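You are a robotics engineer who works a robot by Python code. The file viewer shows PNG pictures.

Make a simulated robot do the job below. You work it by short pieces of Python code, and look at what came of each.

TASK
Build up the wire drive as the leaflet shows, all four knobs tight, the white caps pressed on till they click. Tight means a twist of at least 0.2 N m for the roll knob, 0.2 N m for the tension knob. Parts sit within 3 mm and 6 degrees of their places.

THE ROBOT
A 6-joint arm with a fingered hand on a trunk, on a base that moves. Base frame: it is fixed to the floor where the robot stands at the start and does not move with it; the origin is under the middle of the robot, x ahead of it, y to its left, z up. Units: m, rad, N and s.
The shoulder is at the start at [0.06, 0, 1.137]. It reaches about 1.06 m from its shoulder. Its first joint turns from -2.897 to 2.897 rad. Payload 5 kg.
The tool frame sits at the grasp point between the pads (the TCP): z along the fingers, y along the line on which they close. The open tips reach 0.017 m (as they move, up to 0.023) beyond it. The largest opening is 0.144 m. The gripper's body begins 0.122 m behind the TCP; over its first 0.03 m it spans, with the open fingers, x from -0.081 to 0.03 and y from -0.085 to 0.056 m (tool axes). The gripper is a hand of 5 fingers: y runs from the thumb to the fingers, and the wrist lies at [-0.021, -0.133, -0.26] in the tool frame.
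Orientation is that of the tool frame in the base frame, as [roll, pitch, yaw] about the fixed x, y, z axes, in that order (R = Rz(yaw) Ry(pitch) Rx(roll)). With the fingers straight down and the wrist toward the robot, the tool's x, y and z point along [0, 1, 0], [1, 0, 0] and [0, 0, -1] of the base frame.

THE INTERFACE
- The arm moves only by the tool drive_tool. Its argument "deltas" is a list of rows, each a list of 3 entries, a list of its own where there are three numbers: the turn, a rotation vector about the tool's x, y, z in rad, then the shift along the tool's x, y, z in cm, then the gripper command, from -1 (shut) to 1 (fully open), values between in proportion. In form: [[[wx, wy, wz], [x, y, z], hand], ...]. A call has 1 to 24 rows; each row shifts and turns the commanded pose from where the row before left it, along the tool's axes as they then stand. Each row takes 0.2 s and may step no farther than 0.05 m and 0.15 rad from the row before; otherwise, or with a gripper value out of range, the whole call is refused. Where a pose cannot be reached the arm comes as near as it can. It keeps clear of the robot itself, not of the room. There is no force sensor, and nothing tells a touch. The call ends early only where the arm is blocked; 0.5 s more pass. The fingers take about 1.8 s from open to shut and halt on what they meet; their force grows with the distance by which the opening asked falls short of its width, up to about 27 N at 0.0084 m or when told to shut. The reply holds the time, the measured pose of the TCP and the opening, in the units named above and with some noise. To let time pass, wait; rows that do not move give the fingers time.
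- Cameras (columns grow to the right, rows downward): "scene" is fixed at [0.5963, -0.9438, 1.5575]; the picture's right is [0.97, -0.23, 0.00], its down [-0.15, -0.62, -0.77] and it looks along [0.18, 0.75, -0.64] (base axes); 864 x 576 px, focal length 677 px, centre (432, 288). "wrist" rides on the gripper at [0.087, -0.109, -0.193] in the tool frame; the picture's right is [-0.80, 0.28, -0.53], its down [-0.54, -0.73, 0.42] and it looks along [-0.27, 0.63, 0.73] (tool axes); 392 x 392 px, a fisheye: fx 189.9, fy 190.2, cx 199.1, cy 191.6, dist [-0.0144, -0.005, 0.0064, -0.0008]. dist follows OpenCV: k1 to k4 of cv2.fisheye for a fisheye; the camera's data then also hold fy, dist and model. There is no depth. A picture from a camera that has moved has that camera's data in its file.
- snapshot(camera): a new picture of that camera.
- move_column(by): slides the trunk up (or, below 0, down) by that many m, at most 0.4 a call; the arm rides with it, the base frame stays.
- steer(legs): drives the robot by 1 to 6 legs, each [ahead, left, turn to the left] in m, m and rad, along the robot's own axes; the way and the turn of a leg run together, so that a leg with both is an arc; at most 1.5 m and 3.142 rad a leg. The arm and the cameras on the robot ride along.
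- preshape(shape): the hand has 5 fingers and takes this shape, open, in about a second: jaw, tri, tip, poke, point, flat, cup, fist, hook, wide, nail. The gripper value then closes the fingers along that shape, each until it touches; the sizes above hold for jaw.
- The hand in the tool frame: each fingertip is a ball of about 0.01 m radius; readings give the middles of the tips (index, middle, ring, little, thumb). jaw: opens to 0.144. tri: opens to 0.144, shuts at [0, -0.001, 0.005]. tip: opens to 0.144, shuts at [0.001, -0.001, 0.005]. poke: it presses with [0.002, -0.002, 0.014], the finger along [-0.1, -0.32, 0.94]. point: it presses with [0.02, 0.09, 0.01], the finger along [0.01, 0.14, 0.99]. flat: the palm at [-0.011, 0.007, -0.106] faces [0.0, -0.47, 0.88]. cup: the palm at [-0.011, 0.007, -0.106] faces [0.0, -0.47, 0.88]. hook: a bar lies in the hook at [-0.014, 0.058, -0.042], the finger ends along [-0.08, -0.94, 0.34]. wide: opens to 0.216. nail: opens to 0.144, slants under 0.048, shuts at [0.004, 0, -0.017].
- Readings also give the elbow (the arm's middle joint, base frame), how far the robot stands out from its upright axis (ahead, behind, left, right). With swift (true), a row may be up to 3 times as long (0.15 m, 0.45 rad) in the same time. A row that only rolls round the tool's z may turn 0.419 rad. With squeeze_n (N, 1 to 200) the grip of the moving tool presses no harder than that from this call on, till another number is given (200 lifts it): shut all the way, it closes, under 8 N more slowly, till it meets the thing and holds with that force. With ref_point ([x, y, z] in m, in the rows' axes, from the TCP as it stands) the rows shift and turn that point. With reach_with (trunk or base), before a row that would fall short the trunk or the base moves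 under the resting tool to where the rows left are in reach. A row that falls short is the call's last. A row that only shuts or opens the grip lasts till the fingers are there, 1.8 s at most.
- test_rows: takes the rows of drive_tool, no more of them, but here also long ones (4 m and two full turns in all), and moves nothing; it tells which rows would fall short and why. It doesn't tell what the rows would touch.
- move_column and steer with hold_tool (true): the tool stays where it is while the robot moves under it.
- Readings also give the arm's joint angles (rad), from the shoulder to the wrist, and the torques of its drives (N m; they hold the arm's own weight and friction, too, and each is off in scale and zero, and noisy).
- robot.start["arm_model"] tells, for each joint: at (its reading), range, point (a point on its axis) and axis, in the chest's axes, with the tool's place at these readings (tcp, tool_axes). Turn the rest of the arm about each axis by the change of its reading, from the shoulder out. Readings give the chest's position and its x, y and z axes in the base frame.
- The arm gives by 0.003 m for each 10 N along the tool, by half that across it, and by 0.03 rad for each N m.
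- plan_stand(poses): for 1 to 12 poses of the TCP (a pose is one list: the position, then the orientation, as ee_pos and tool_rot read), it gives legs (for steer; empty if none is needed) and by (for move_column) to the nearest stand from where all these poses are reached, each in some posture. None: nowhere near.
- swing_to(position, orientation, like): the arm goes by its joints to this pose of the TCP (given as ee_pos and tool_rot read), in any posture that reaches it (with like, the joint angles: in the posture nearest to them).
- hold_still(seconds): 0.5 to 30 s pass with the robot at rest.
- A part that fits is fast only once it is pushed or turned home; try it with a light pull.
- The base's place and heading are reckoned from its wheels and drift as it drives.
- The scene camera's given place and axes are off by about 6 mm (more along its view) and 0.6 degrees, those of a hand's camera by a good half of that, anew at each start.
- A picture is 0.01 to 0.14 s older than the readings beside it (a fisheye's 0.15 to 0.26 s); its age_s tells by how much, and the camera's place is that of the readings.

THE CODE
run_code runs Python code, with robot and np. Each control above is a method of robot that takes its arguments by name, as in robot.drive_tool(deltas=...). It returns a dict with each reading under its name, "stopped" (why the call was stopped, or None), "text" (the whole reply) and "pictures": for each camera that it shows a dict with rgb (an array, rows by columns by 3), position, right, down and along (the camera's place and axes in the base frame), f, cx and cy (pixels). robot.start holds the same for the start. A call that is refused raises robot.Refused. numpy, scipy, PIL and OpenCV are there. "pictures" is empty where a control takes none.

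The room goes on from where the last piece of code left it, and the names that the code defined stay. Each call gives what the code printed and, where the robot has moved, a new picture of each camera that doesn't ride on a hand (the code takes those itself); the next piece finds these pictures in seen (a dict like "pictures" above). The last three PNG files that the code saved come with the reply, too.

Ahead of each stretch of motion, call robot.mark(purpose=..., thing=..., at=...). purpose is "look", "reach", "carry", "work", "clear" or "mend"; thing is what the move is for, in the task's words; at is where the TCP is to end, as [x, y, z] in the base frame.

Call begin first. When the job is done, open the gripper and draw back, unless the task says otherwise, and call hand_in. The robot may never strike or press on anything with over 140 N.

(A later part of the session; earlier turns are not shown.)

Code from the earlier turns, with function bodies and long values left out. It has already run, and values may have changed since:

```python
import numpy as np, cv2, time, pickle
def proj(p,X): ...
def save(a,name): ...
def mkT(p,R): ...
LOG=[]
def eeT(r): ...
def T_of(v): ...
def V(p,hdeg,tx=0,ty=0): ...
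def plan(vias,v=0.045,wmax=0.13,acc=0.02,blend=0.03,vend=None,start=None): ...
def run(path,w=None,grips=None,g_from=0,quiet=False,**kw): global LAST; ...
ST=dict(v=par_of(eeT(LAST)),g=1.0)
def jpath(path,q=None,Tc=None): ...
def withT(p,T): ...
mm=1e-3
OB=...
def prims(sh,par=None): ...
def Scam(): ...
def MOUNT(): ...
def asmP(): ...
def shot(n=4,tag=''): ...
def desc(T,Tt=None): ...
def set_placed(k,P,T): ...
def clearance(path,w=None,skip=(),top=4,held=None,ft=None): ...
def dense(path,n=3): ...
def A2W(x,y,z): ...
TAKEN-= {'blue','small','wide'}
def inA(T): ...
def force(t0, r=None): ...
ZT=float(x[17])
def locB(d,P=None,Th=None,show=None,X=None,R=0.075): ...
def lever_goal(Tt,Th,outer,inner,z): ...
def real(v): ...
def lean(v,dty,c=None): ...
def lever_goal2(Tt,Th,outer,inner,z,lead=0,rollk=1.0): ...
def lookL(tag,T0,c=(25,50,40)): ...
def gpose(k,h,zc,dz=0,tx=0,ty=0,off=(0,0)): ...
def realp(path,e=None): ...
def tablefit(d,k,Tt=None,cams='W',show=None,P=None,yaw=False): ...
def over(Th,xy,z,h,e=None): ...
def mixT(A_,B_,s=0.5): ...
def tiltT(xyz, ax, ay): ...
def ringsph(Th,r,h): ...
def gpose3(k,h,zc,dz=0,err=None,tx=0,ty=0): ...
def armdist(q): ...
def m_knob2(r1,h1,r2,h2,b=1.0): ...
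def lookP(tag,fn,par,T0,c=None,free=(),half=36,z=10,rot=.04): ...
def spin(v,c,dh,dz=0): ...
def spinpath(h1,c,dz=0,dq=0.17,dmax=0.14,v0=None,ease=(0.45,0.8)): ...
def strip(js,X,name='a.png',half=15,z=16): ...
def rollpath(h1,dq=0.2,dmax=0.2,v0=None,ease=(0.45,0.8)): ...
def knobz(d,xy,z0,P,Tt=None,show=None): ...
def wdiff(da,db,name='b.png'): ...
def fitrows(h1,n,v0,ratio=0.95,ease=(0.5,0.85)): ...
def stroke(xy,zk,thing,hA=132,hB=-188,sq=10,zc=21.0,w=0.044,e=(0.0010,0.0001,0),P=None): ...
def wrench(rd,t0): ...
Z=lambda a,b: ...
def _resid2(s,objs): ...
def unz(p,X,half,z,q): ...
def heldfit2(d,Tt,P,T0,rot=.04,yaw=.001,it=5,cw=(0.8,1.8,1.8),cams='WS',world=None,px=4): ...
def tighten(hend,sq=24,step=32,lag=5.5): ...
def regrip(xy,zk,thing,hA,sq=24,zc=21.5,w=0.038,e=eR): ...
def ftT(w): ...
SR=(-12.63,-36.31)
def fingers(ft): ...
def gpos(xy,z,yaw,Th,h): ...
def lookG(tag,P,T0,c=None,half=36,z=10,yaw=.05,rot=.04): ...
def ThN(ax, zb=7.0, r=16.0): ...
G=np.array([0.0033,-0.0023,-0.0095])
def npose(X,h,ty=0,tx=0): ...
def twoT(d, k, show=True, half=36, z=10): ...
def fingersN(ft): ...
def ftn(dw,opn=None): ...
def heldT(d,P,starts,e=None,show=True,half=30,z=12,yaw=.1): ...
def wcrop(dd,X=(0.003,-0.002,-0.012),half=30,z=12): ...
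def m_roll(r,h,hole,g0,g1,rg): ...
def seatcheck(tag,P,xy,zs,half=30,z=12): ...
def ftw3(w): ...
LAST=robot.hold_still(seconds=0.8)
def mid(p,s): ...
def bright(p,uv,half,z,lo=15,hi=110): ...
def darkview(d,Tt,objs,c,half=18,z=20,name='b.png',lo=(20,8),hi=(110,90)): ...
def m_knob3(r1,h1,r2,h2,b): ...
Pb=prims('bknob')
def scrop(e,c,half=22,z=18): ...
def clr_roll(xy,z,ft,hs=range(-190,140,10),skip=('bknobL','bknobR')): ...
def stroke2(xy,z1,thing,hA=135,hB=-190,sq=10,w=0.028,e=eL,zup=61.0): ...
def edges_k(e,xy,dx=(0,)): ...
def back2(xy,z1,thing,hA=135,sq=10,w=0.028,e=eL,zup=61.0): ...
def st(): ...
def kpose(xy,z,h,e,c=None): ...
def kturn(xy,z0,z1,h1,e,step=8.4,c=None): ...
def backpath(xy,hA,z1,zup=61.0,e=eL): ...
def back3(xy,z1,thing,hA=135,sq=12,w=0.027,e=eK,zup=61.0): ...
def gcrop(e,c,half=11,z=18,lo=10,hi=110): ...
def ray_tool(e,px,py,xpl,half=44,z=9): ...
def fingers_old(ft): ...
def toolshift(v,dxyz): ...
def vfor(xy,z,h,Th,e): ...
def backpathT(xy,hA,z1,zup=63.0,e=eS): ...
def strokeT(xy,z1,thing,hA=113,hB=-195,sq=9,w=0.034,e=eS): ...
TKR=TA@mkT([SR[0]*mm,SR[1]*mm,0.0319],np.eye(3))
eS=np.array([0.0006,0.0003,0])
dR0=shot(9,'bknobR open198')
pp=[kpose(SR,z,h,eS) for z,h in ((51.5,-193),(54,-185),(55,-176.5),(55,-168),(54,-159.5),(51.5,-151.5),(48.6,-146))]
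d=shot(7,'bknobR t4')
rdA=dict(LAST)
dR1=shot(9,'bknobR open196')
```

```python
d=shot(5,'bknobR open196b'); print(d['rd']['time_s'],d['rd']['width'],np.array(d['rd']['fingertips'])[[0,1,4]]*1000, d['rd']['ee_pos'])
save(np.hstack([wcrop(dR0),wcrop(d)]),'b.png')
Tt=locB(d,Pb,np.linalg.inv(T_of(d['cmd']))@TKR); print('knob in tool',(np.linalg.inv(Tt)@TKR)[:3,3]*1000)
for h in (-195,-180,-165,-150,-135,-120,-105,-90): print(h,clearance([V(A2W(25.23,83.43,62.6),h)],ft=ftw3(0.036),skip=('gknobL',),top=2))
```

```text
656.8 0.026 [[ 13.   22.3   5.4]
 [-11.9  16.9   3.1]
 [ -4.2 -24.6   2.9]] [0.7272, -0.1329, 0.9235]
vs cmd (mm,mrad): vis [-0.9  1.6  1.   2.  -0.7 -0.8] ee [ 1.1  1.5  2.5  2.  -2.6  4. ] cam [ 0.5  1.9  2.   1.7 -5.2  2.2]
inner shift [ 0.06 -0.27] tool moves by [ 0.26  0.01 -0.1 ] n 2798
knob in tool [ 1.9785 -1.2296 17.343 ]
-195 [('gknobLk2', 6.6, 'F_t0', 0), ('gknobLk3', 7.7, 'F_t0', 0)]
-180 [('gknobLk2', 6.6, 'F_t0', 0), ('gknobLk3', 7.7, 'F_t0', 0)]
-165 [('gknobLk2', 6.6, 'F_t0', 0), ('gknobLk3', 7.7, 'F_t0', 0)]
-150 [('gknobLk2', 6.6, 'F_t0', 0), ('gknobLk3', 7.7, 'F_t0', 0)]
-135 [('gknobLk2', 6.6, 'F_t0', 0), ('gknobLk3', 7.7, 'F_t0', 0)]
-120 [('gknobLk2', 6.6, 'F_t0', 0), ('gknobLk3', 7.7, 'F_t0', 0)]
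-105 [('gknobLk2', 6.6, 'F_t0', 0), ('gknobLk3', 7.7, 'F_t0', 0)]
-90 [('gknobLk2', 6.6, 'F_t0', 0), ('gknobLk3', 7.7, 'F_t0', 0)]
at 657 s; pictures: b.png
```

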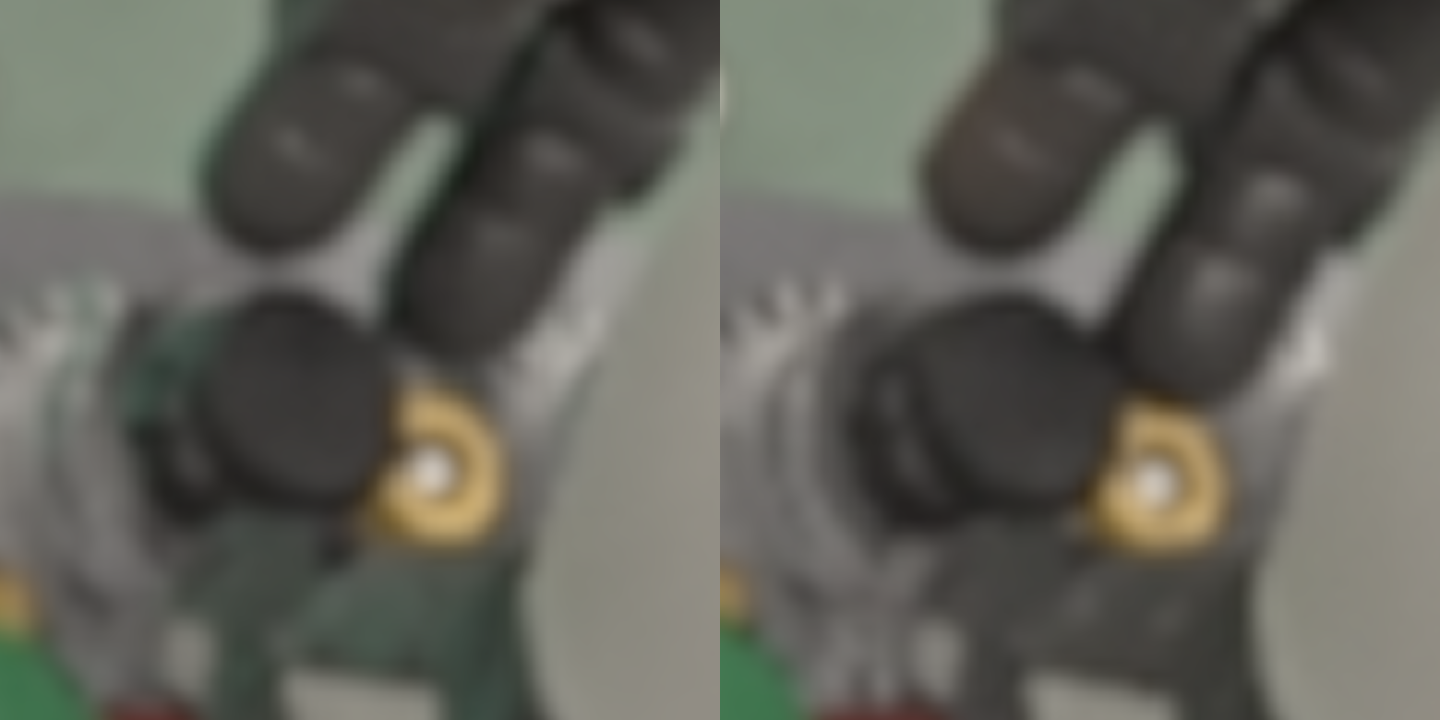

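```python
Pg=prims('gknob'); tags=[x['tag'] for x in LOG]; GL=(25.23,83.43)
def gpatch(e):
    uv=np.round(proj(withT(e['S'],Scam()),A2W(GL[0],GL[1],52))).astype(int); return e['S']['rgb'][uv[1]-14:uv[1]+14,uv[0]-12:uv[0]+13].astype(float)
ref=gpatch(LOG[tags.index('around gearB')]); ok=[]
for i,e in enumerate(LOG[tags.index('gknobL let go'):],tags.index('gknobL let go')):
    p=gpatch(e); g=(p*ref).sum()/(p*p).sum(); r=np.sqrt(((p*g-ref)**2).mean())
    if r<9: ok.append(i); print(i,e['tag'],round(r,2),knobz(e,GL,41.3,Pg))
```

```text
97 over gknobR 4.06 40.72
98 around gknobR 4.32 40.79
99 gknobR gripped 4.35 40.65
110 over gearA 2.1 40.76
111 gearA gripped 2.0 40.75
112 gearA gripped 2 2.35 40.75
114 over gearA nail 2.02 40.66
115 around gearA nail 1.79 40.67
116 nails on gearA 2.25 40.66
117 gearA nail gripped 2.28 40.7
118 gearA nail lifted 2.04 40.77
119 gearA nail gripped 2 2.2 40.6
120 gearA nail lifted 2 2.11 40.6
121 gearA nail held 2.23 40.64
130 over gearB 1.97 40.6
131 around gearB 0.0 40.62
132 gearB gripped 1.55 40.6
133 gearB lifted 1.63 40.53
135 over gearB 2 2.37 40.57
136 around gearB 2 2.31 40.63
137 gearB gripped 2 1.75 40.6
138 gearB lifted 2 1.97 40.63
139 gearB lifted 3 1.88 40.63
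140 gearB held 2.26 40.61
164 over bknobL 3.12 40.63
165 around bknobL 2.93 40.64
166 bknobL gripped 3.05 40.64
167 bknobL lifted 3.16 40.58
189 around bknobR 4.42 40.59
190 bknobR gripped 4.72 40.56
191 bknobR lifted 4.8 40.57
at 657 s; pictures: none, as the robot has not moved
```

```python
def avgp(ids): return np.mean([gpatch(LOG[i]) for i in ids],0)
A=avgp([97,98,99]); B=avgp([130,131,132,133,135,136,137]); C=avgp([164,165,166,167]); D=avgp([189,190,191])
def up_(p): return cv2.resize(np.clip((p-20)*2.2,0,255).astype(np.uint8),None,fx=15,fy=15,interpolation=cv2.INTER_CUBIC)
save(np.hstack([up_(x) for x in (A,B,C,D)]),'b.png')
for x in (A,B,C,D): print(np.round(x[17:20,4:21,1].mean(0)).astype(int))
```

```text
[64 56 60 67 65 57 63 62 65 60 59 53 58 63 51 49 76]
[65 61 65 74 75 67 75 72 73 69 72 65 71 75 59 56 81]
[60 54 61 70 71 63 71 70 73 69 71 64 72 76 59 56 82]
[66 56 68 68 76 64 64 70 66 63 68 65 66 75 56 56 83]
at 657 s; pictures: b.png
```

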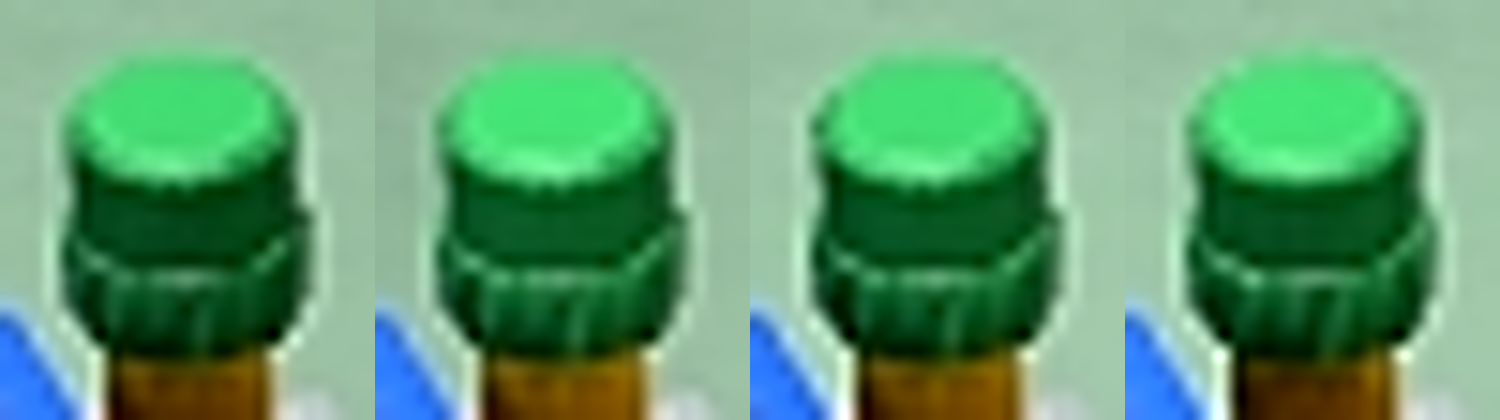

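```python
print(OB['brollR'],OB['brollL'],OB['bg1'],OB['bg2']); print(prims(OB['brollR'][0]))
print([(p[1],round(p[4]*1000,1),round(p[5]*1000,1),round(p[6]*1000,1)) for p in asmP() if p[0]=='c' and ('rollR' in p[1] or 'pin' in p[1])])
for q in fingers(ftn(0)): print(q[1],np.round(np.array(q[2])*1000,1),np.round(np.array(q[3])*1000,1),round(q[4]*1000,1))
```

```text
['broll', 0.821745070090979, -0.3298488979982624, -1.255474647023959e-05] ['broll', 0.6874510948632218, 0.3965879973333737, 9.055432110218254e-06] ['bgear', 0.9259175578784976, -0.36254500900465086, np.float64(0.014500444019645339)] ['bgear', 1.1813861702902886, -0.39069011471007464, np.float64(0.2267632965448897)]
[('c', 'ring', 0, 0, 0, 0.010695044798755552, 0.018242834063854085, [(0, 0, 0.004239914832378549)])]
[('pinbody', np.float64(0.5), np.float64(9.9), 9.8), ('pinhub', np.float64(9.9), np.float64(19.0), 8.8), ('_levRlpin', np.float64(19.0), np.float64(39.0), 3.7), ('_levLlpin', np.float64(19.0), np.float64(39.0), 3.7), ('rollRrl', np.float64(19.6), np.float64(24.2), 18.5), ('rollRrg', np.float64(24.2), np.float64(27.6), 17.4), ('rollRru', np.float64(27.6), np.float64(31.6), 18.5)]
F_t0 [  1.7 -25.5 -18.7] [  1.7 -36.5 -20.7] 10.2
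F_t1 [  1.7 -37.5 -20.7] [  1.7 -50.5 -23.2] 10.6
F_t1 [ -1.3 -50.5 -23.2] [  4.7 -50.5 -23.2] 11.5
F_t2 [  1.7 -50.5 -23.2] [  1.  -52.5 -58. ] 12.5
F_t3 [  1.  -52.5 -60. ] [  -2.  -58. -105.] 15.0
F_tn [  1.7 -19.5 -10.2] [  1.7 -35.5 -12.2] 2.5
F_in [  2.4  19.6 -10.4] [  2.4  33.1 -12.9] 2.0
F_i0 [  2.4  24.1 -17.2] [  2.9  45.1 -21.9] 8.5
F_i1 [  2.9  45.1 -21.9] [  6.4  71.1 -29.9] 9.5
F_i2 [  6.4  71.1 -29.9] [  12.   58. -100.] 10.5
F_c [-14.  50. -43.] [-14.   8. -46.] 10.5
F_c [-14.   8. -46.] [-12.1  -3.9 -83.6] 9.5
F_c [-37.  40. -47.] [-37.   4. -55.] 10.5
F_c [-37.   4. -55.] [-35.6  -6.2 -92.6] 9.5
F_c [-58.  28. -60.] [-56.   4. -63.] 10.5
F_c [-56.   4. -63.] [-53.8  -7.8 -99.7] 9.5
F_c [-58.  28. -60.] [ -57.   30. -110.] 11.0
F_c [-37.  40. -47.] [ -35.   44. -110.] 11.0
F_c [-14.  50. -43.] [ -13.   53. -110.] 11.0
at 657 s; pictures: none, as the robot has not moved
```

```python
PR=(25.23,-36.3); PL=(25.23,36.3); Thn=tiltT((4.0,-1.0,-8.5),0,0); print(G)
def scanpin(xy,z,Th,fts,hs=range(-195,135,5),skip=()):
    out=[]
    for h in hs:
        v=vfor(xy,z,h,Th,(0,0,0)); c=min((clearance([v],ft=f,skip=skip,top=1)[0] for f in fts),key=lambda a:a[1]); out.append((h,c[1],c[0],c[2]))
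    return out
for nm,xy in (('R',PR),('L',PL)):
    for z in (35,32):
        o=scanpin(xy,z,Thn,[ftn(0),ftn(0.010)]); print(nm,z,[x for x in o if x[1]>0.5])
```

```text
[ 0.0033 -0.0023 -0.0095]
R 35 [(-130, 1.2, 'bknobRk1', 'F_i0'), (-125, 3.6, 'bknobRk1', 'F_i0'), (-120, 4.0, 'wideg', 'F_i0'), (-115, 3.6, 'wideg', 'F_i0'), (-110, 2.1, 'gknobRk1', 'F_i1'), (45, 1.2, 'bknobRk1', 'F_t0'), (50, 3.6, 'bknobRk1', 'F_t0'), (55, 3.6, 'wideg', 'F_t0'), (60, 3.2, 'gknobRk1', 'F_t1')]
R 32 [(-130, 0.9, 'bknobRk1', 'F_i0'), (-125, 2.1, 'wideg', 'F_i0'), (-120, 1.2, 'wideg', 'F_i0'), (-115, 0.7, 'wideg', 'F_i0'), (45, 0.6, 'bknobRk1', 'F_t0'), (50, 1.4, 'wideg', 'F_t0'), (55, 0.7, 'wideg', 'F_tn')]
L 35 [(-130, 1.2, 'bknobLk1', 'F_i0'), (-125, 1.9, 'bknobRk2', 'F_i2'), (-45, 3.3, 'gknobLk1', 'F_t1'), (-40, 3.7, 'bknobLk1', 'F_t0'), (-35, 1.6, 'bknobLk1', 'F_t0'), (45, 1.1, 'bknobLk1', 'F_t0'), (50, 3.6, 'bknobLk1', 'F_t0'), (55, 3.4, 'smallg', 'F_t0'), (60, 3.2, 'smallg', 'F_tn'), (65, 3.1, 'smallg', 'F_tn'), (70, 2.1, 'gknobLk1', 'F_i1')]
L 32 [(-130, 0.9, 'bknobLk1', 'F_i0'), (-45, 0.6, 'blueg', 'F_t0'), (-40, 1.1, 'blueg', 'F_tn'), (-35, 1.1, 'bknobLk1', 'F_t0'), (45, 0.6, 'bknobLk1', 'F_t0'), (50, 1.0, 'smallg', 'F_t0')]
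at 657 s; pictures: none, as the robot has not moved
```

```python
dS=LOG[-1]; o=OB['brollR']; eT=np.array([0.002,0.0005,0])
vpick=npose(np.array([o[1],o[2],ZT-0.001])-eT,-121); vh=vpick.copy(); vh[2]+=0.048; print(np.round(vpick,4))
print('pick',clearance(realp([vpick],eT),ft=ftn(0.018),skip=('brollR','table'),top=3)); print('hover',clearance(realp([vh],eT),ft=ftT(0.144),top=2))
v0=ST['v'].copy(); v1=v0.copy(); v1[2]+=0.016; v1[3]+=np.radians(3)
v2=V(A2W(SR[0]+2,SR[1]-12,92),-180); v3=V([0.795,-0.275,ZT+0.135],-142)
path=plan([v1,v2,v3,vh],blend=0.012); print(len(path),clearance(realp(dense(path),eS),ft=ftw3(0.030),top=4)); J=jpath(path); print(J[:,7].min(),np.round(J[-1],2))
```

```text
[ 0.8157 -0.3306  0.794  -2.1118  0.      0.    ]
pick [('gknobRk2', 51.0, 'palm', 0), ('gknobRk3', 51.3, 'palm', 0), ('gknobRk1', 56.1, 'palm', 0)]
hover [('table', 22.8, 'F_tn', 0), ('brollR', 56.3, 'F_t0', 0)]
12 [('bknobRk1', 3.5, 'F_t0', 0), ('bknobRk4', 3.8, 'F_t0', 0), ('bknobRk2', 4.1, 'F_t0', 0), ('gknobRk3', 4.8, 'F_tn', 14)]
1.0 [-0.11  0.47  0.    1.63 -1.06  1.78  1.82  1.  ]
at 657 s; pictures: none, as the robot has not moved
```

```python
v1=v0.copy(); v1[2]+=0.024; v1[3]+=np.radians(4); v2=V(A2W(SR[0]+2,SR[1]-14,100),-178); v3=V([0.795,-0.275,ZT+0.14],-142)
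path=plan([v1,v2,v3,vh],blend=0.012); print(len(path),clearance(realp(dense(path),eS),ft=ftw3(0.030),skip=('bknobR',),top=2))
robot.mark(purpose='reach',thing='black roller',at=vpick[:3].tolist())
run(path,w=0.030)
r=robot.preshape(shape='nail'); ST['g']=1.0; LAST.update({k:r[k] for k in r if k not in('pictures',)})
d=shot(5,'over brollR'); print(d['rd']['shape'],d['rd']['ee_pos'])
Pr=prims('broll'); d2=dict(d); d2['S']=dS['S']; d2['rd']=dict(d['rd'])
Te,Tb,B=twoT(d2,'brollR')
```

```text
12 [('bknobRk1', 3.5, 'F_t0', 0), ('bknobRk4', 3.8, 'F_t0', 0)]
t=659.7 pos=[ 0.8176 -0.3289  0.8451] h=-120.9 tilt=(0.03,-0.06) err_mm=[1.9 1.7 3.1] err_h=0.12 w=0.0299 idx=[0.0131 0.0239 0.005 ] th=[-0.0001 -0.0268  0.0043] stop=None
nail [0.8177, -0.3289, 0.8448]
brollR W [ 0.8238 -0.3295] moved [2.  0.4] e 1.3
brollR S [ 0.8216 -0.33  ] moved [-0.1 -0.1] e 1.4
X [ 0.823  -0.3297 -0.0013] miss 1.3 tool xyz [ 5.   -2.02 41.58] tilt(axis in tool x,y) [0. 0.] yaw 121.0
at 665 s; pictures: scene, a.png
```

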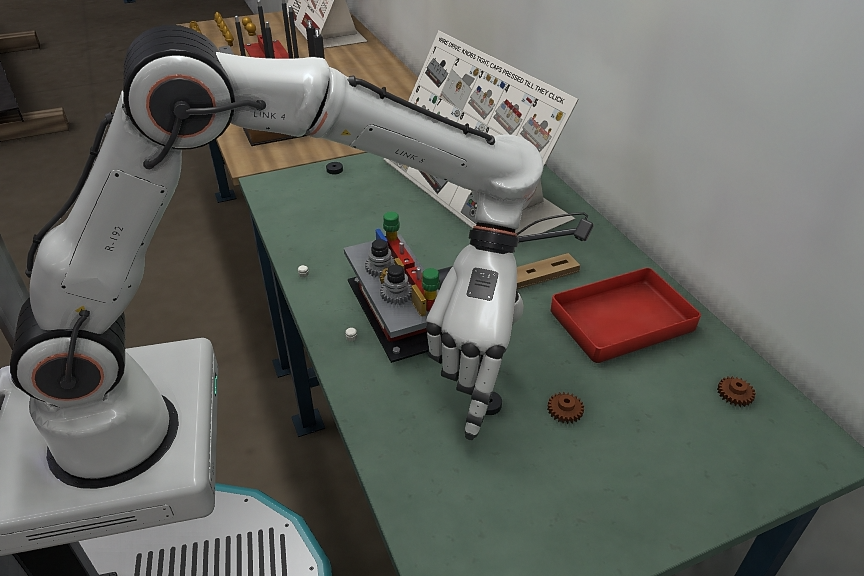

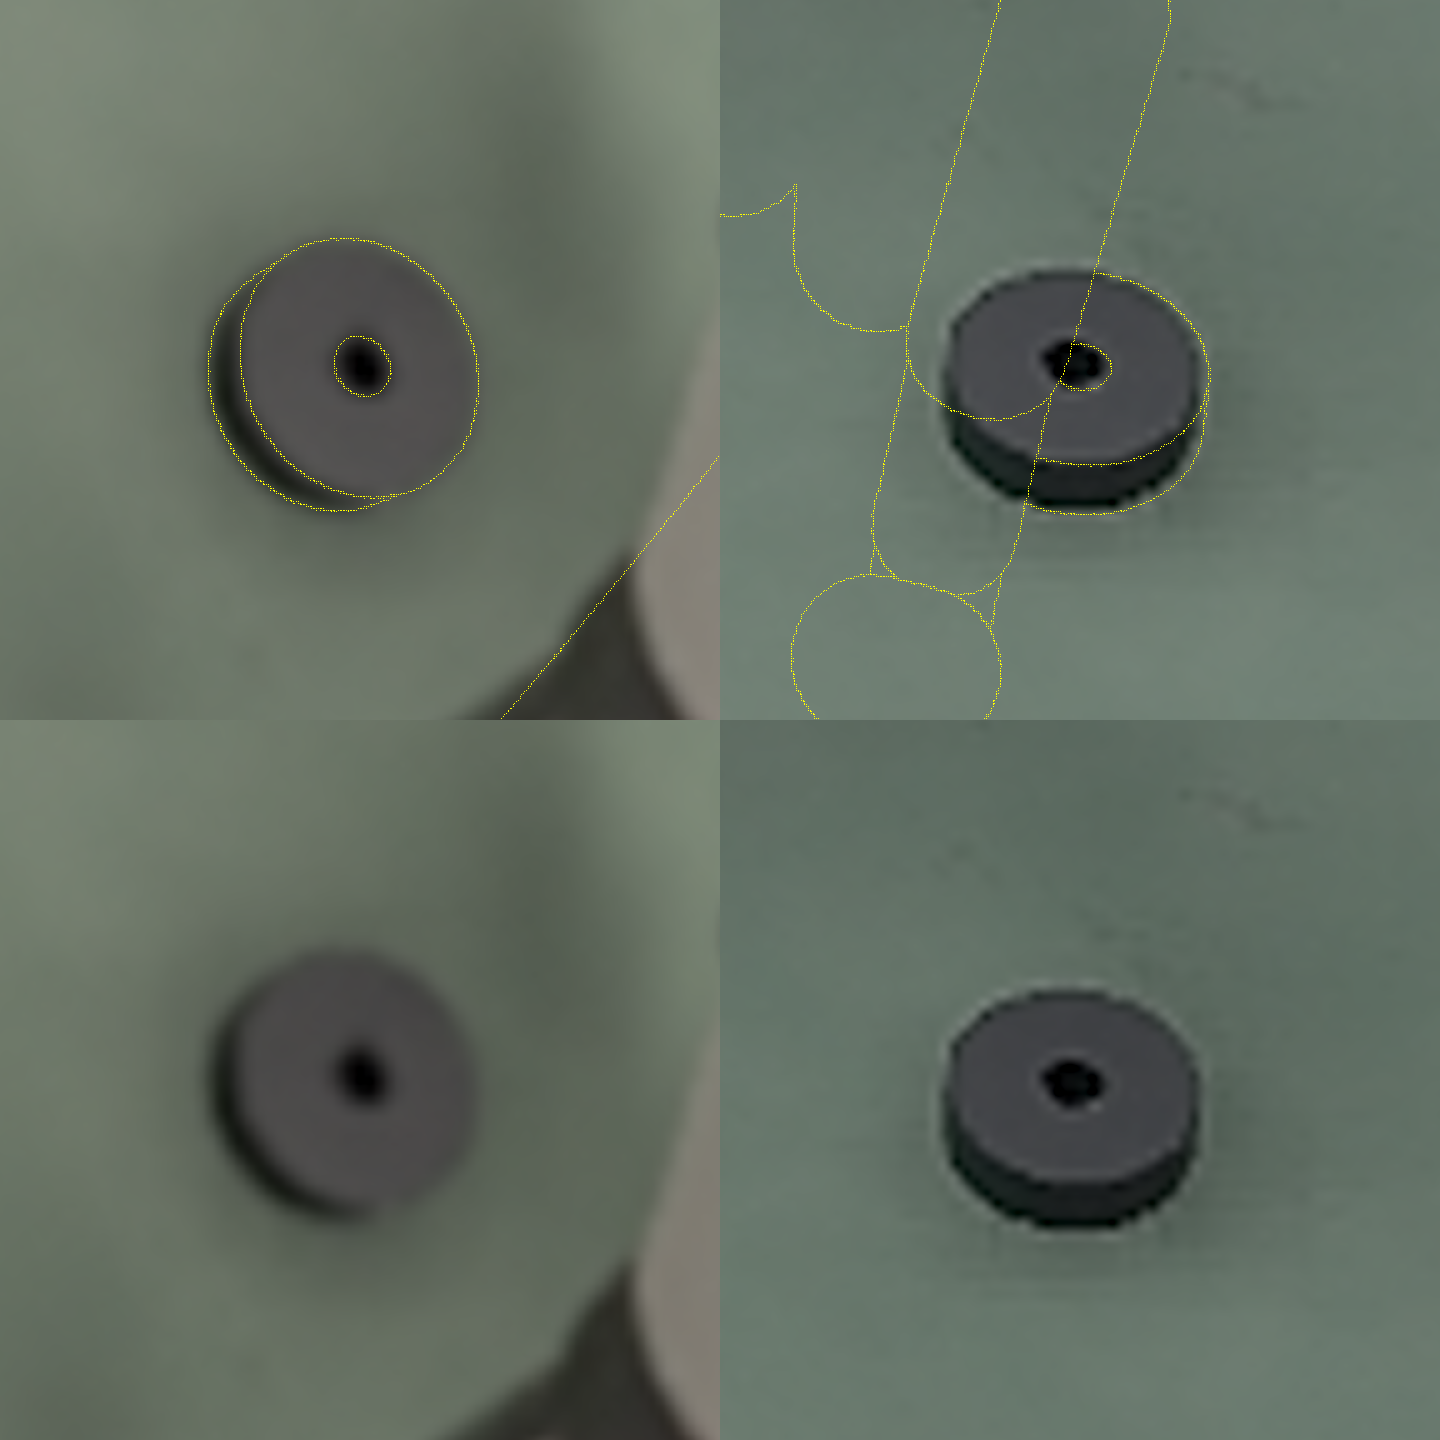

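```python
print(LAST['time_s'],LAST['shape'],np.round(ST['v'],4),ST['g'])
v0=ST['v'].copy(); dx,dy=5.0-3.2,-2.0+1.5
zs=[1,2.5,4.5,7,10,13,16,19,23,29,36,42,45.5,47]
pp=[toolshift(v0,[dx*min(1,(k+1)/6),dy*min(1,(k+1)/6),z]) for k,z in enumerate(zs)]
robot.mark(purpose='reach',thing='black roller',at=pp[-1][:3].tolist())
run(pp[:8],w=0.047,squeeze_n=27); st()
if LAST['fingertips'][0][2]<-0.008 and LAST['fingertips'][4][2]<-0.008:
    t0=LAST['joint torques']; run(pp[8:],w=0.047,squeeze_n=27); st(); print('F',force(t0))
d=shot(5,'around brollR')
Te=mkT(eeT(d['rd'])[:3,3],T_of(d['cmd'])[:3,:3]); Tw=tablefit(d,'brollR',Tt=Te,cams='W')['W']
cw=(Te@MOUNT())[:3,3]; pw=Tw[:3,3]+[0,0,0.008]; dw=(pw-cw)/(cw[2]-pw[2])
for dz in (0,1.3,2.5): print(dz,(np.linalg.inv(Te)@np.r_[Tw[:3,3]+dw*dz*mm,1])[:3]*1000)
save(wcrop(d),'b.png')
```

```text
660.6 nail [ 0.8157 -0.3306  0.842  -2.1118  0.      0.    ] 1.0
t=667.2 pos=[ 0.8202 -0.3293  0.8238] h=-120.9 tilt=(0.15,0.06) err_mm=[2.7 1.8 0.8] err_h=0.06 w=0.0476 idx=[ 0.0017  0.0328 -0.0155] th=[ 0.0023 -0.0351 -0.0168] stop=None
    [  1.7  32.8 -15.5 -11.4  -5.  -67.3   2.3 -35.1 -16.8] [-1.9, -27.86, -0.17, -9.9, -1.84, 0.6, 0.21]
t=668.7 pos=[ 0.8178 -0.3294  0.7964] h=-120.9 tilt=(0.15,0.06) err_mm=[0.3 1.7 1.4] err_h=0.06 w=0.0443 idx=[ 0.0015  0.0344 -0.0156] th=[ 0.0023 -0.0351 -0.0168] stop=None
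    [  1.5  34.4 -15.6 -11.4  -5.  -67.3   2.3 -35.1 -16.8] [-2.12, -28.24, -0.22, -9.43, -1.76, 0.7, 0.29]
F [ 0.4 -0.2 -0.2]
brollR W [ 0.8229 -0.33  ] moved [ 1.1 -0.2] e 1.7
0 [ 4.6792 -2.0561 -8.1325]
1.3 [ 4.0776 -1.2698 -6.8325]
2.5 [ 3.5222 -0.5441 -5.6325]
at 669 s; pictures: scene, b.png
```

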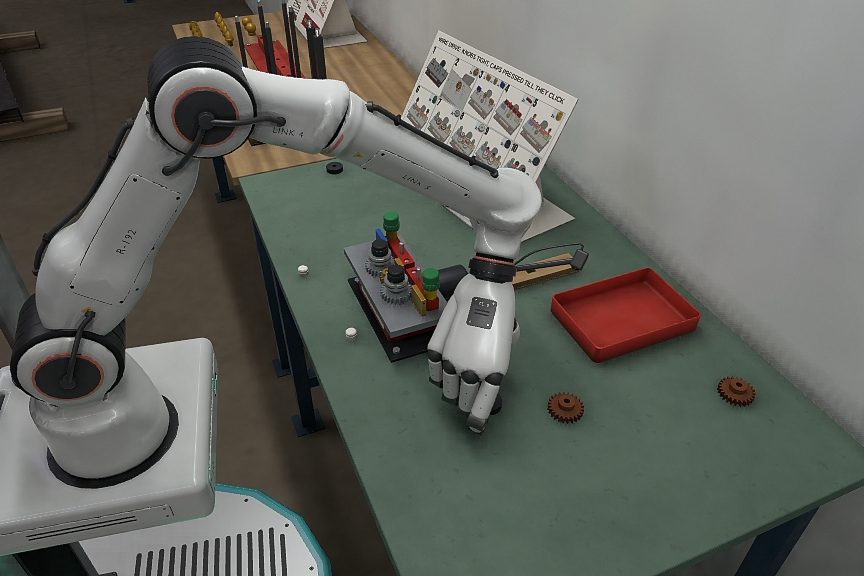

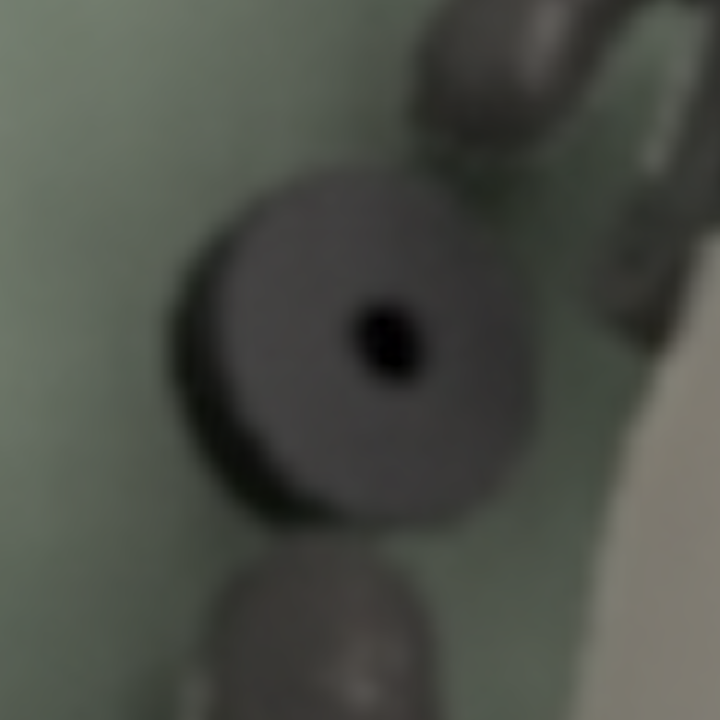

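```python
v1=toolshift(ST['v'],[1.1,0,2.1]); run([v1],w=0.047,squeeze_n=27); print('F',force(t0))
run([v1]*2,w=0,squeeze_n=27); r=robot.hold_still(seconds=0.8); LAST.update({k:r[k] for k in r if k!='pictures'}); st(); print(LAST['width'],'F',force(t0))
dg=shot(5,'brollR gripped')
robot.mark(purpose='carry',thing='black roller',at=A2W(PR[0],PR[1],25).tolist())
run([toolshift(v1,[0,0,-z]) for z in (1.5,4,7,10)],w=0,squeeze_n=27); st(); d=shot(5,'brollR lifted')
save(np.hstack([wcrop(dg),wcrop(d)]),'b.png')
```

```text
t=669.2 pos=[ 0.82   -0.3301  0.7943] h=-120.9 tilt=(0.03,0.11) err_mm=[1.5 1.6 1.4] err_h=0.06 w=0.0449 idx=[ 0.0015  0.0344 -0.0156] th=[ 0.0023 -0.0351 -0.0168] stop=None
F [-0.4 -0.6  2. ]
t=670.9 pos=[ 0.819  -0.3298  0.7937] h=-120.9 tilt=(0.15,0.06) err_mm=[0.5 1.9 0.8] err_h=0.06 w=0.0322 idx=[ 0.0033  0.0249 -0.0173] th=[ 0.0025 -0.0264 -0.0185] stop=None
    [  3.3  24.9 -17.3 -11.9  -3.5 -83.4   2.5 -26.4 -18.5] [-2.11, -27.77, -0.3, -9.71, -1.88, 0.75, 0.26]
0.0322 F [ 0.5  0.2 -0.4]
t=672.9 pos=[ 0.8188 -0.3292  0.8033] h=-120.9 tilt=(0.15,0.06) err_mm=[0.3 2.5 0.4] err_h=0.06 w=0.0307 idx=[ 0.0023  0.0239 -0.0172] th=[ 0.0028 -0.0264 -0.0177] stop=None
    [  2.3  23.9 -17.2 -11.9  -3.5 -83.4   2.8 -26.4 -17.7] [-2.49, -28.0, -0.23, -10.49, -2.03, 0.85, 0.26]
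at 673 s; pictures: scene, b.png
```

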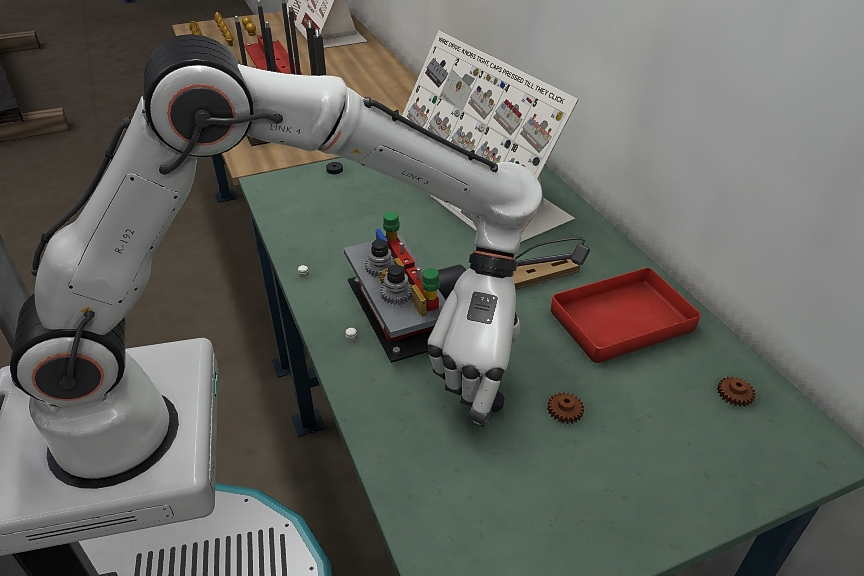

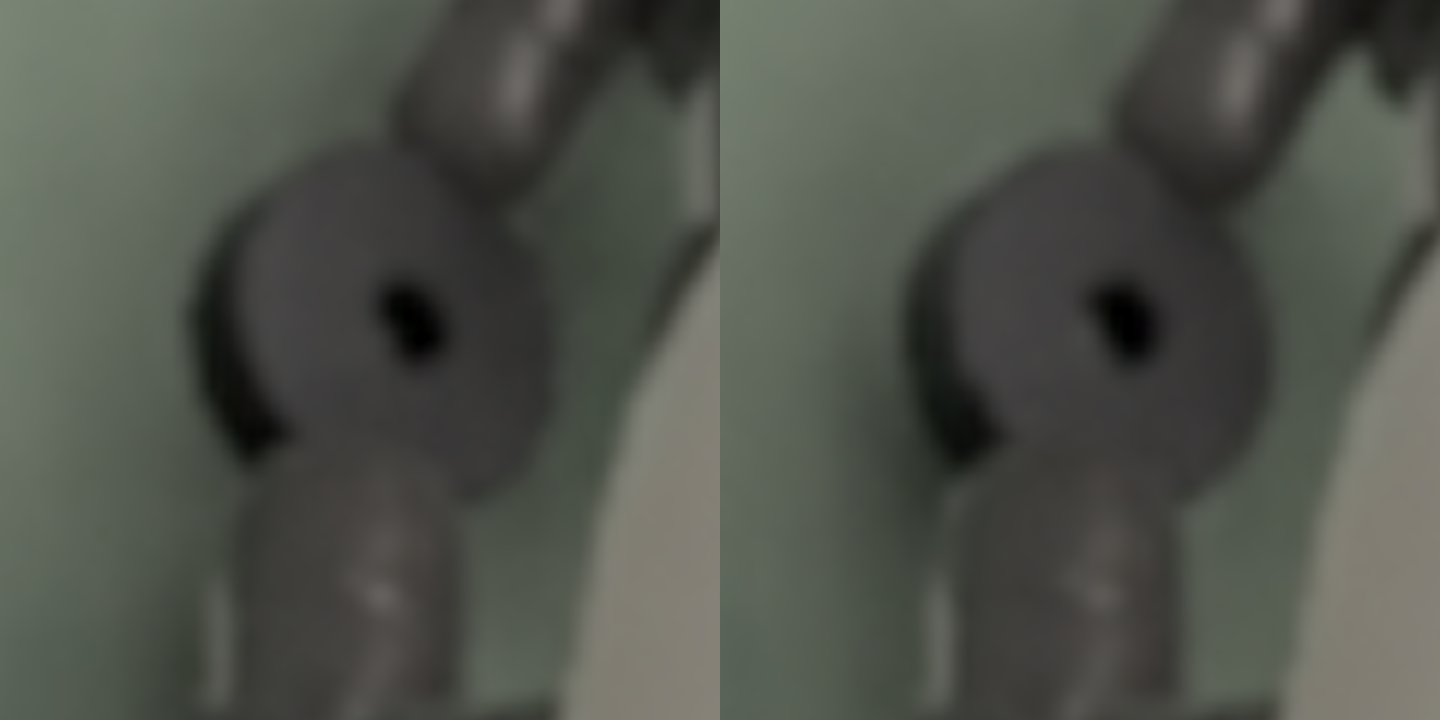

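```python
TAKEN.add('brollR') if isinstance(TAKEN,set) else TAKEN.append('brollR')
ftN=np.array(LAST['fingertips'])
Te=mkT(eeT(d['rd'])[:3,3],T_of(d['cmd'])[:3,:3]); Th0=tiltT((3.8,-0.8,-8.8),0,0)
Th,dz_,er,vs=heldfit2(d,Te,Pr,Th0,yaw=.001,rot=.03); print(desc(Th),dz_,er)
eP=np.array([0.001,0.001,0.0005])
vg=vfor(PR,66,-121,Th0,eP); v0=ST['v'].copy()
v1=v0.copy(); v1[:3]+=[0,0.005,0.085]; v2=vg.copy(); v2[:3]+=[0.022,-0.075,0.020]
path=plan([v1,v2,vg],blend=0.02,v=0.04)
print(len(path),clearance(realp(dense(path),eP),ft=ftn(0),held=ringsph(Th0,18.2,12),skip=('table',),top=4))
print(clearance(realp(dense([vg,vfor(PR,34,-121,Th0,eP)],6)[7:],eP),ft=ftn(0),top=4))
```

```text
tool xyz [ 5.3  -0.82 -9.11] tilt(axis in tool x,y) [ 0.6 -1.2] yaw 0.0 2.267704133039924 1.579567313194275
10 [('gknobRk3', 6.6, 'held', 26), ('gknobRk2', 7.6, 'held', 26), ('bknobRk3', 18.2, 'held', 30), ('bknobRk2', 18.7, 'held', 30)]
[('wideg', 4.3, 'F_i0', 5), ('bknobRk1', 5.3, 'F_i0', 5), ('rollRru', 5.5, 'F_i0', 5), ('bknobRk4', 5.7, 'F_i0', 5)]
at 673 s; pictures: none, as the robot has not moved
```

```python
v2=vg.copy(); v2[:3]+=[0.040,-0.060,0.026]
path=plan([v1,v2,vg],blend=0.02,v=0.04)
print(len(path),clearance(realp(dense(path),eP),ft=ftn(0),held=ringsph(Th0,18.2,12),skip=('table',),top=2))
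robot.mark(purpose='carry',thing='black roller',at=vfor(PR,33,-121,Th0,eP)[:3].tolist())
run(path,w=0,squeeze_n=27); st()
Pr=[('c','ring',0,0,0,0.0115,0.01824,[(0,0,0.00424)])]
d,Tt,Th=lookG('brollR high',Pr,Th0,yaw=.001,half=40,z=9)
```

```text
10 [('gknobRk3', 8.7, 'held', 26), ('gknobRk2', 9.7, 'held', 26)]
t=675.3 pos=[ 0.7597 -0.1273  0.9311] h=-120.9 tilt=(-0.03,0.29) err_mm=[0.9 0.7 1.7] err_h=0.12 w=0.0285 idx=[ 0.0023  0.0239 -0.0172] th=[ 0.0019 -0.0253 -0.0169] stop=None
    [  2.3  23.9 -17.2 -11.9  -3.5 -83.4   1.9 -25.3 -16.9] [-1.83, -26.51, -0.28, -11.37, -1.52, 0.58, 0.26]
vs cmd (mm,mrad): vis [ 1.6 -1.3  0.4  0.9  0.5  2.7] ee [ 0.9  0.7  1.7  2.1 -0.6  5. ] cam [ 1.1  1.5  1.9  3.3 -3.5  5.4]
inner shift [ 0.01 -0.21] tool moves by [ 0.01  0.2  -0.05] n 2288
tool xyz [ 5.52  2.37 -4.73] tilt(axis in tool x,y) [ -0.8 -11.6] yaw -0.1 dz -3.01 e 2.66
asm xyz [ 24.68 -41.98  61.77] tilt [6.85 9.4 ] yaw -131.12
at 675 s; pictures: scene, b.png
```

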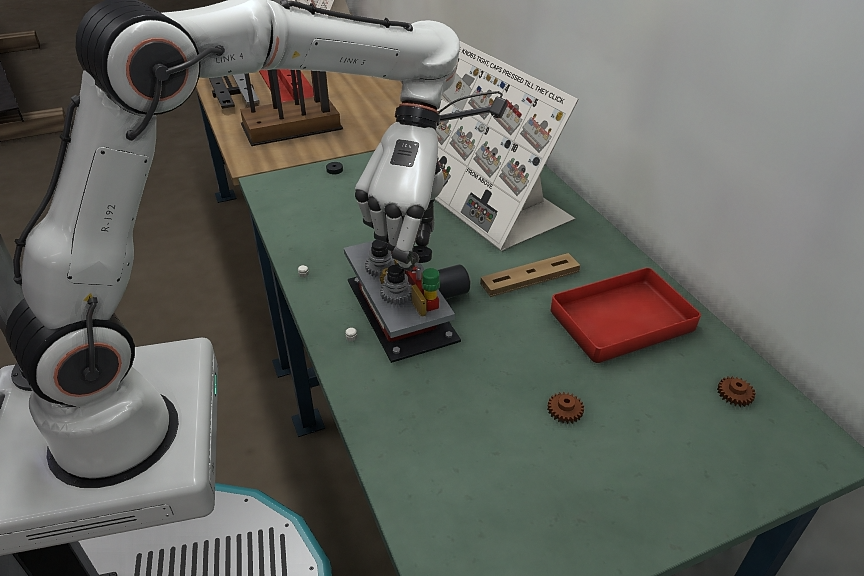

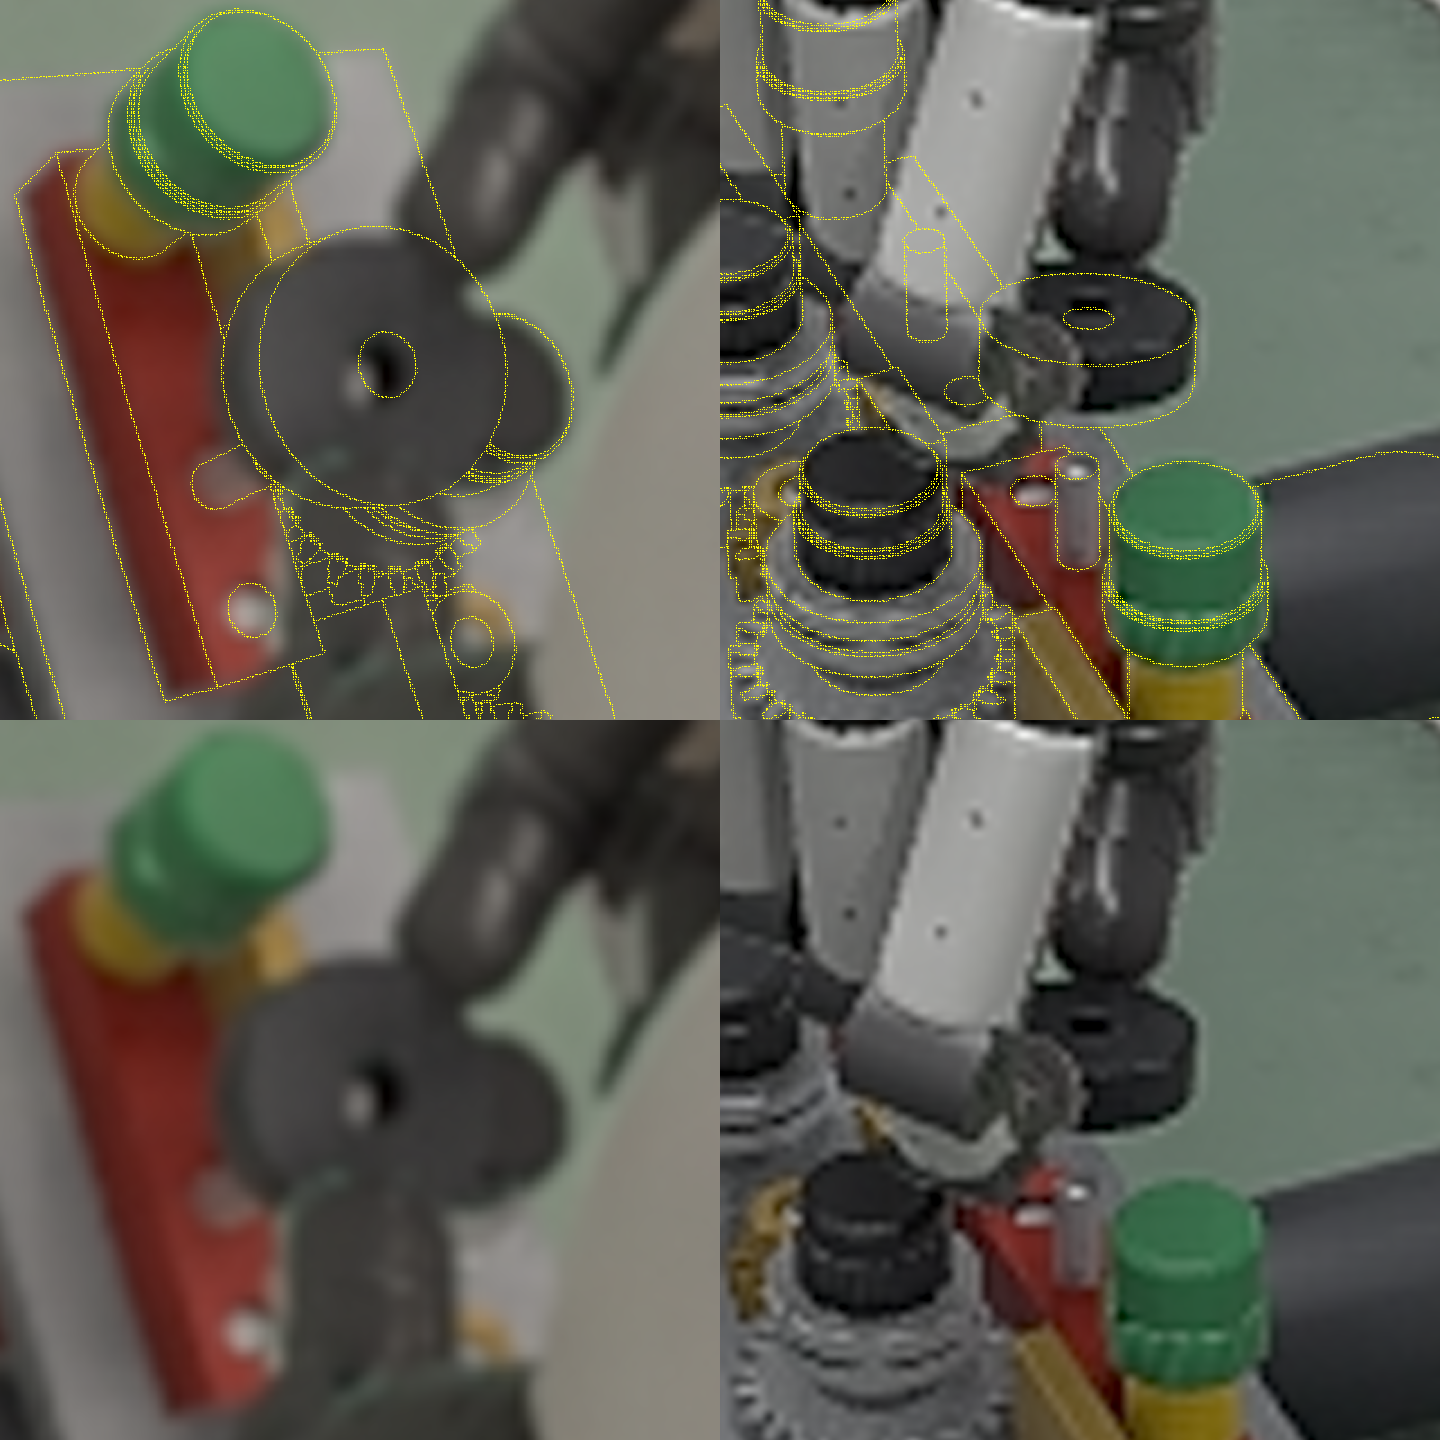

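```python
best=[]
for hh in (0.0100,0.0115):
    P_=[('c','ring',0,0,0,hh,0.01824,[(0,0,0.00424)])]
    for ay in (-12,-20):
        T2,dz_,er,vs=heldfit2(d,Tt,P_,tiltT((4.5,2.0,-6.0),0,ay),yaw=.001,rot=.15); print(hh,ay,desc(T2),round(dz_,2),round(er,3),inA(Tt@T2)); best.append((er,hh,T2))
er,hh,T2=min(best,key=lambda a:a[0]); P_=[('c','ring',0,0,0,hh,0.01824,[(0,0,0.00424)])]
darkview(d,Tt,[(P_,Tt@T2)],(Tt@T2)[:3,3]+[0,0,0.005],half=22,z=18,name='c.png',lo=(20,5),hi=(130,110))
```

```text
0.01 -12 tool xyz [ 5.22  1.56 -5.07] tilt(axis in tool x,y) [ 1.5 -9.2] yaw -0.0 -2.94 2.681 asm xyz [ 24.99 -41.18  62.11] tilt [7.03 6.  ] yaw -131.07
0.01 -20 tool xyz [ 5.32  1.33 -4.6 ] tilt(axis in tool x,y) [-0.  -9.5] yaw 0.0 -2.78 2.742 asm xyz [ 25.22 -41.07  61.64] tilt [6.08 7.27] yaw -131.03
0.0115 -12 tool xyz [ 5.15  2.2  -4.12] tilt(axis in tool x,y) [  0.2 -12.3] yaw 0.0 -3.16 2.677 asm xyz [ 24.51 -41.62  61.16] tilt [8.12 9.23] yaw -131.04
0.0115 -20 tool xyz [ 5.1   1.94 -3.61] tilt(axis in tool x,y) [ -0.6 -11.5] yaw 0.0 -3.22 2.684 asm xyz [ 24.65 -41.39  60.65] tilt [6.99 9.18] yaw -130.99
at 675 s; pictures: c.png
```

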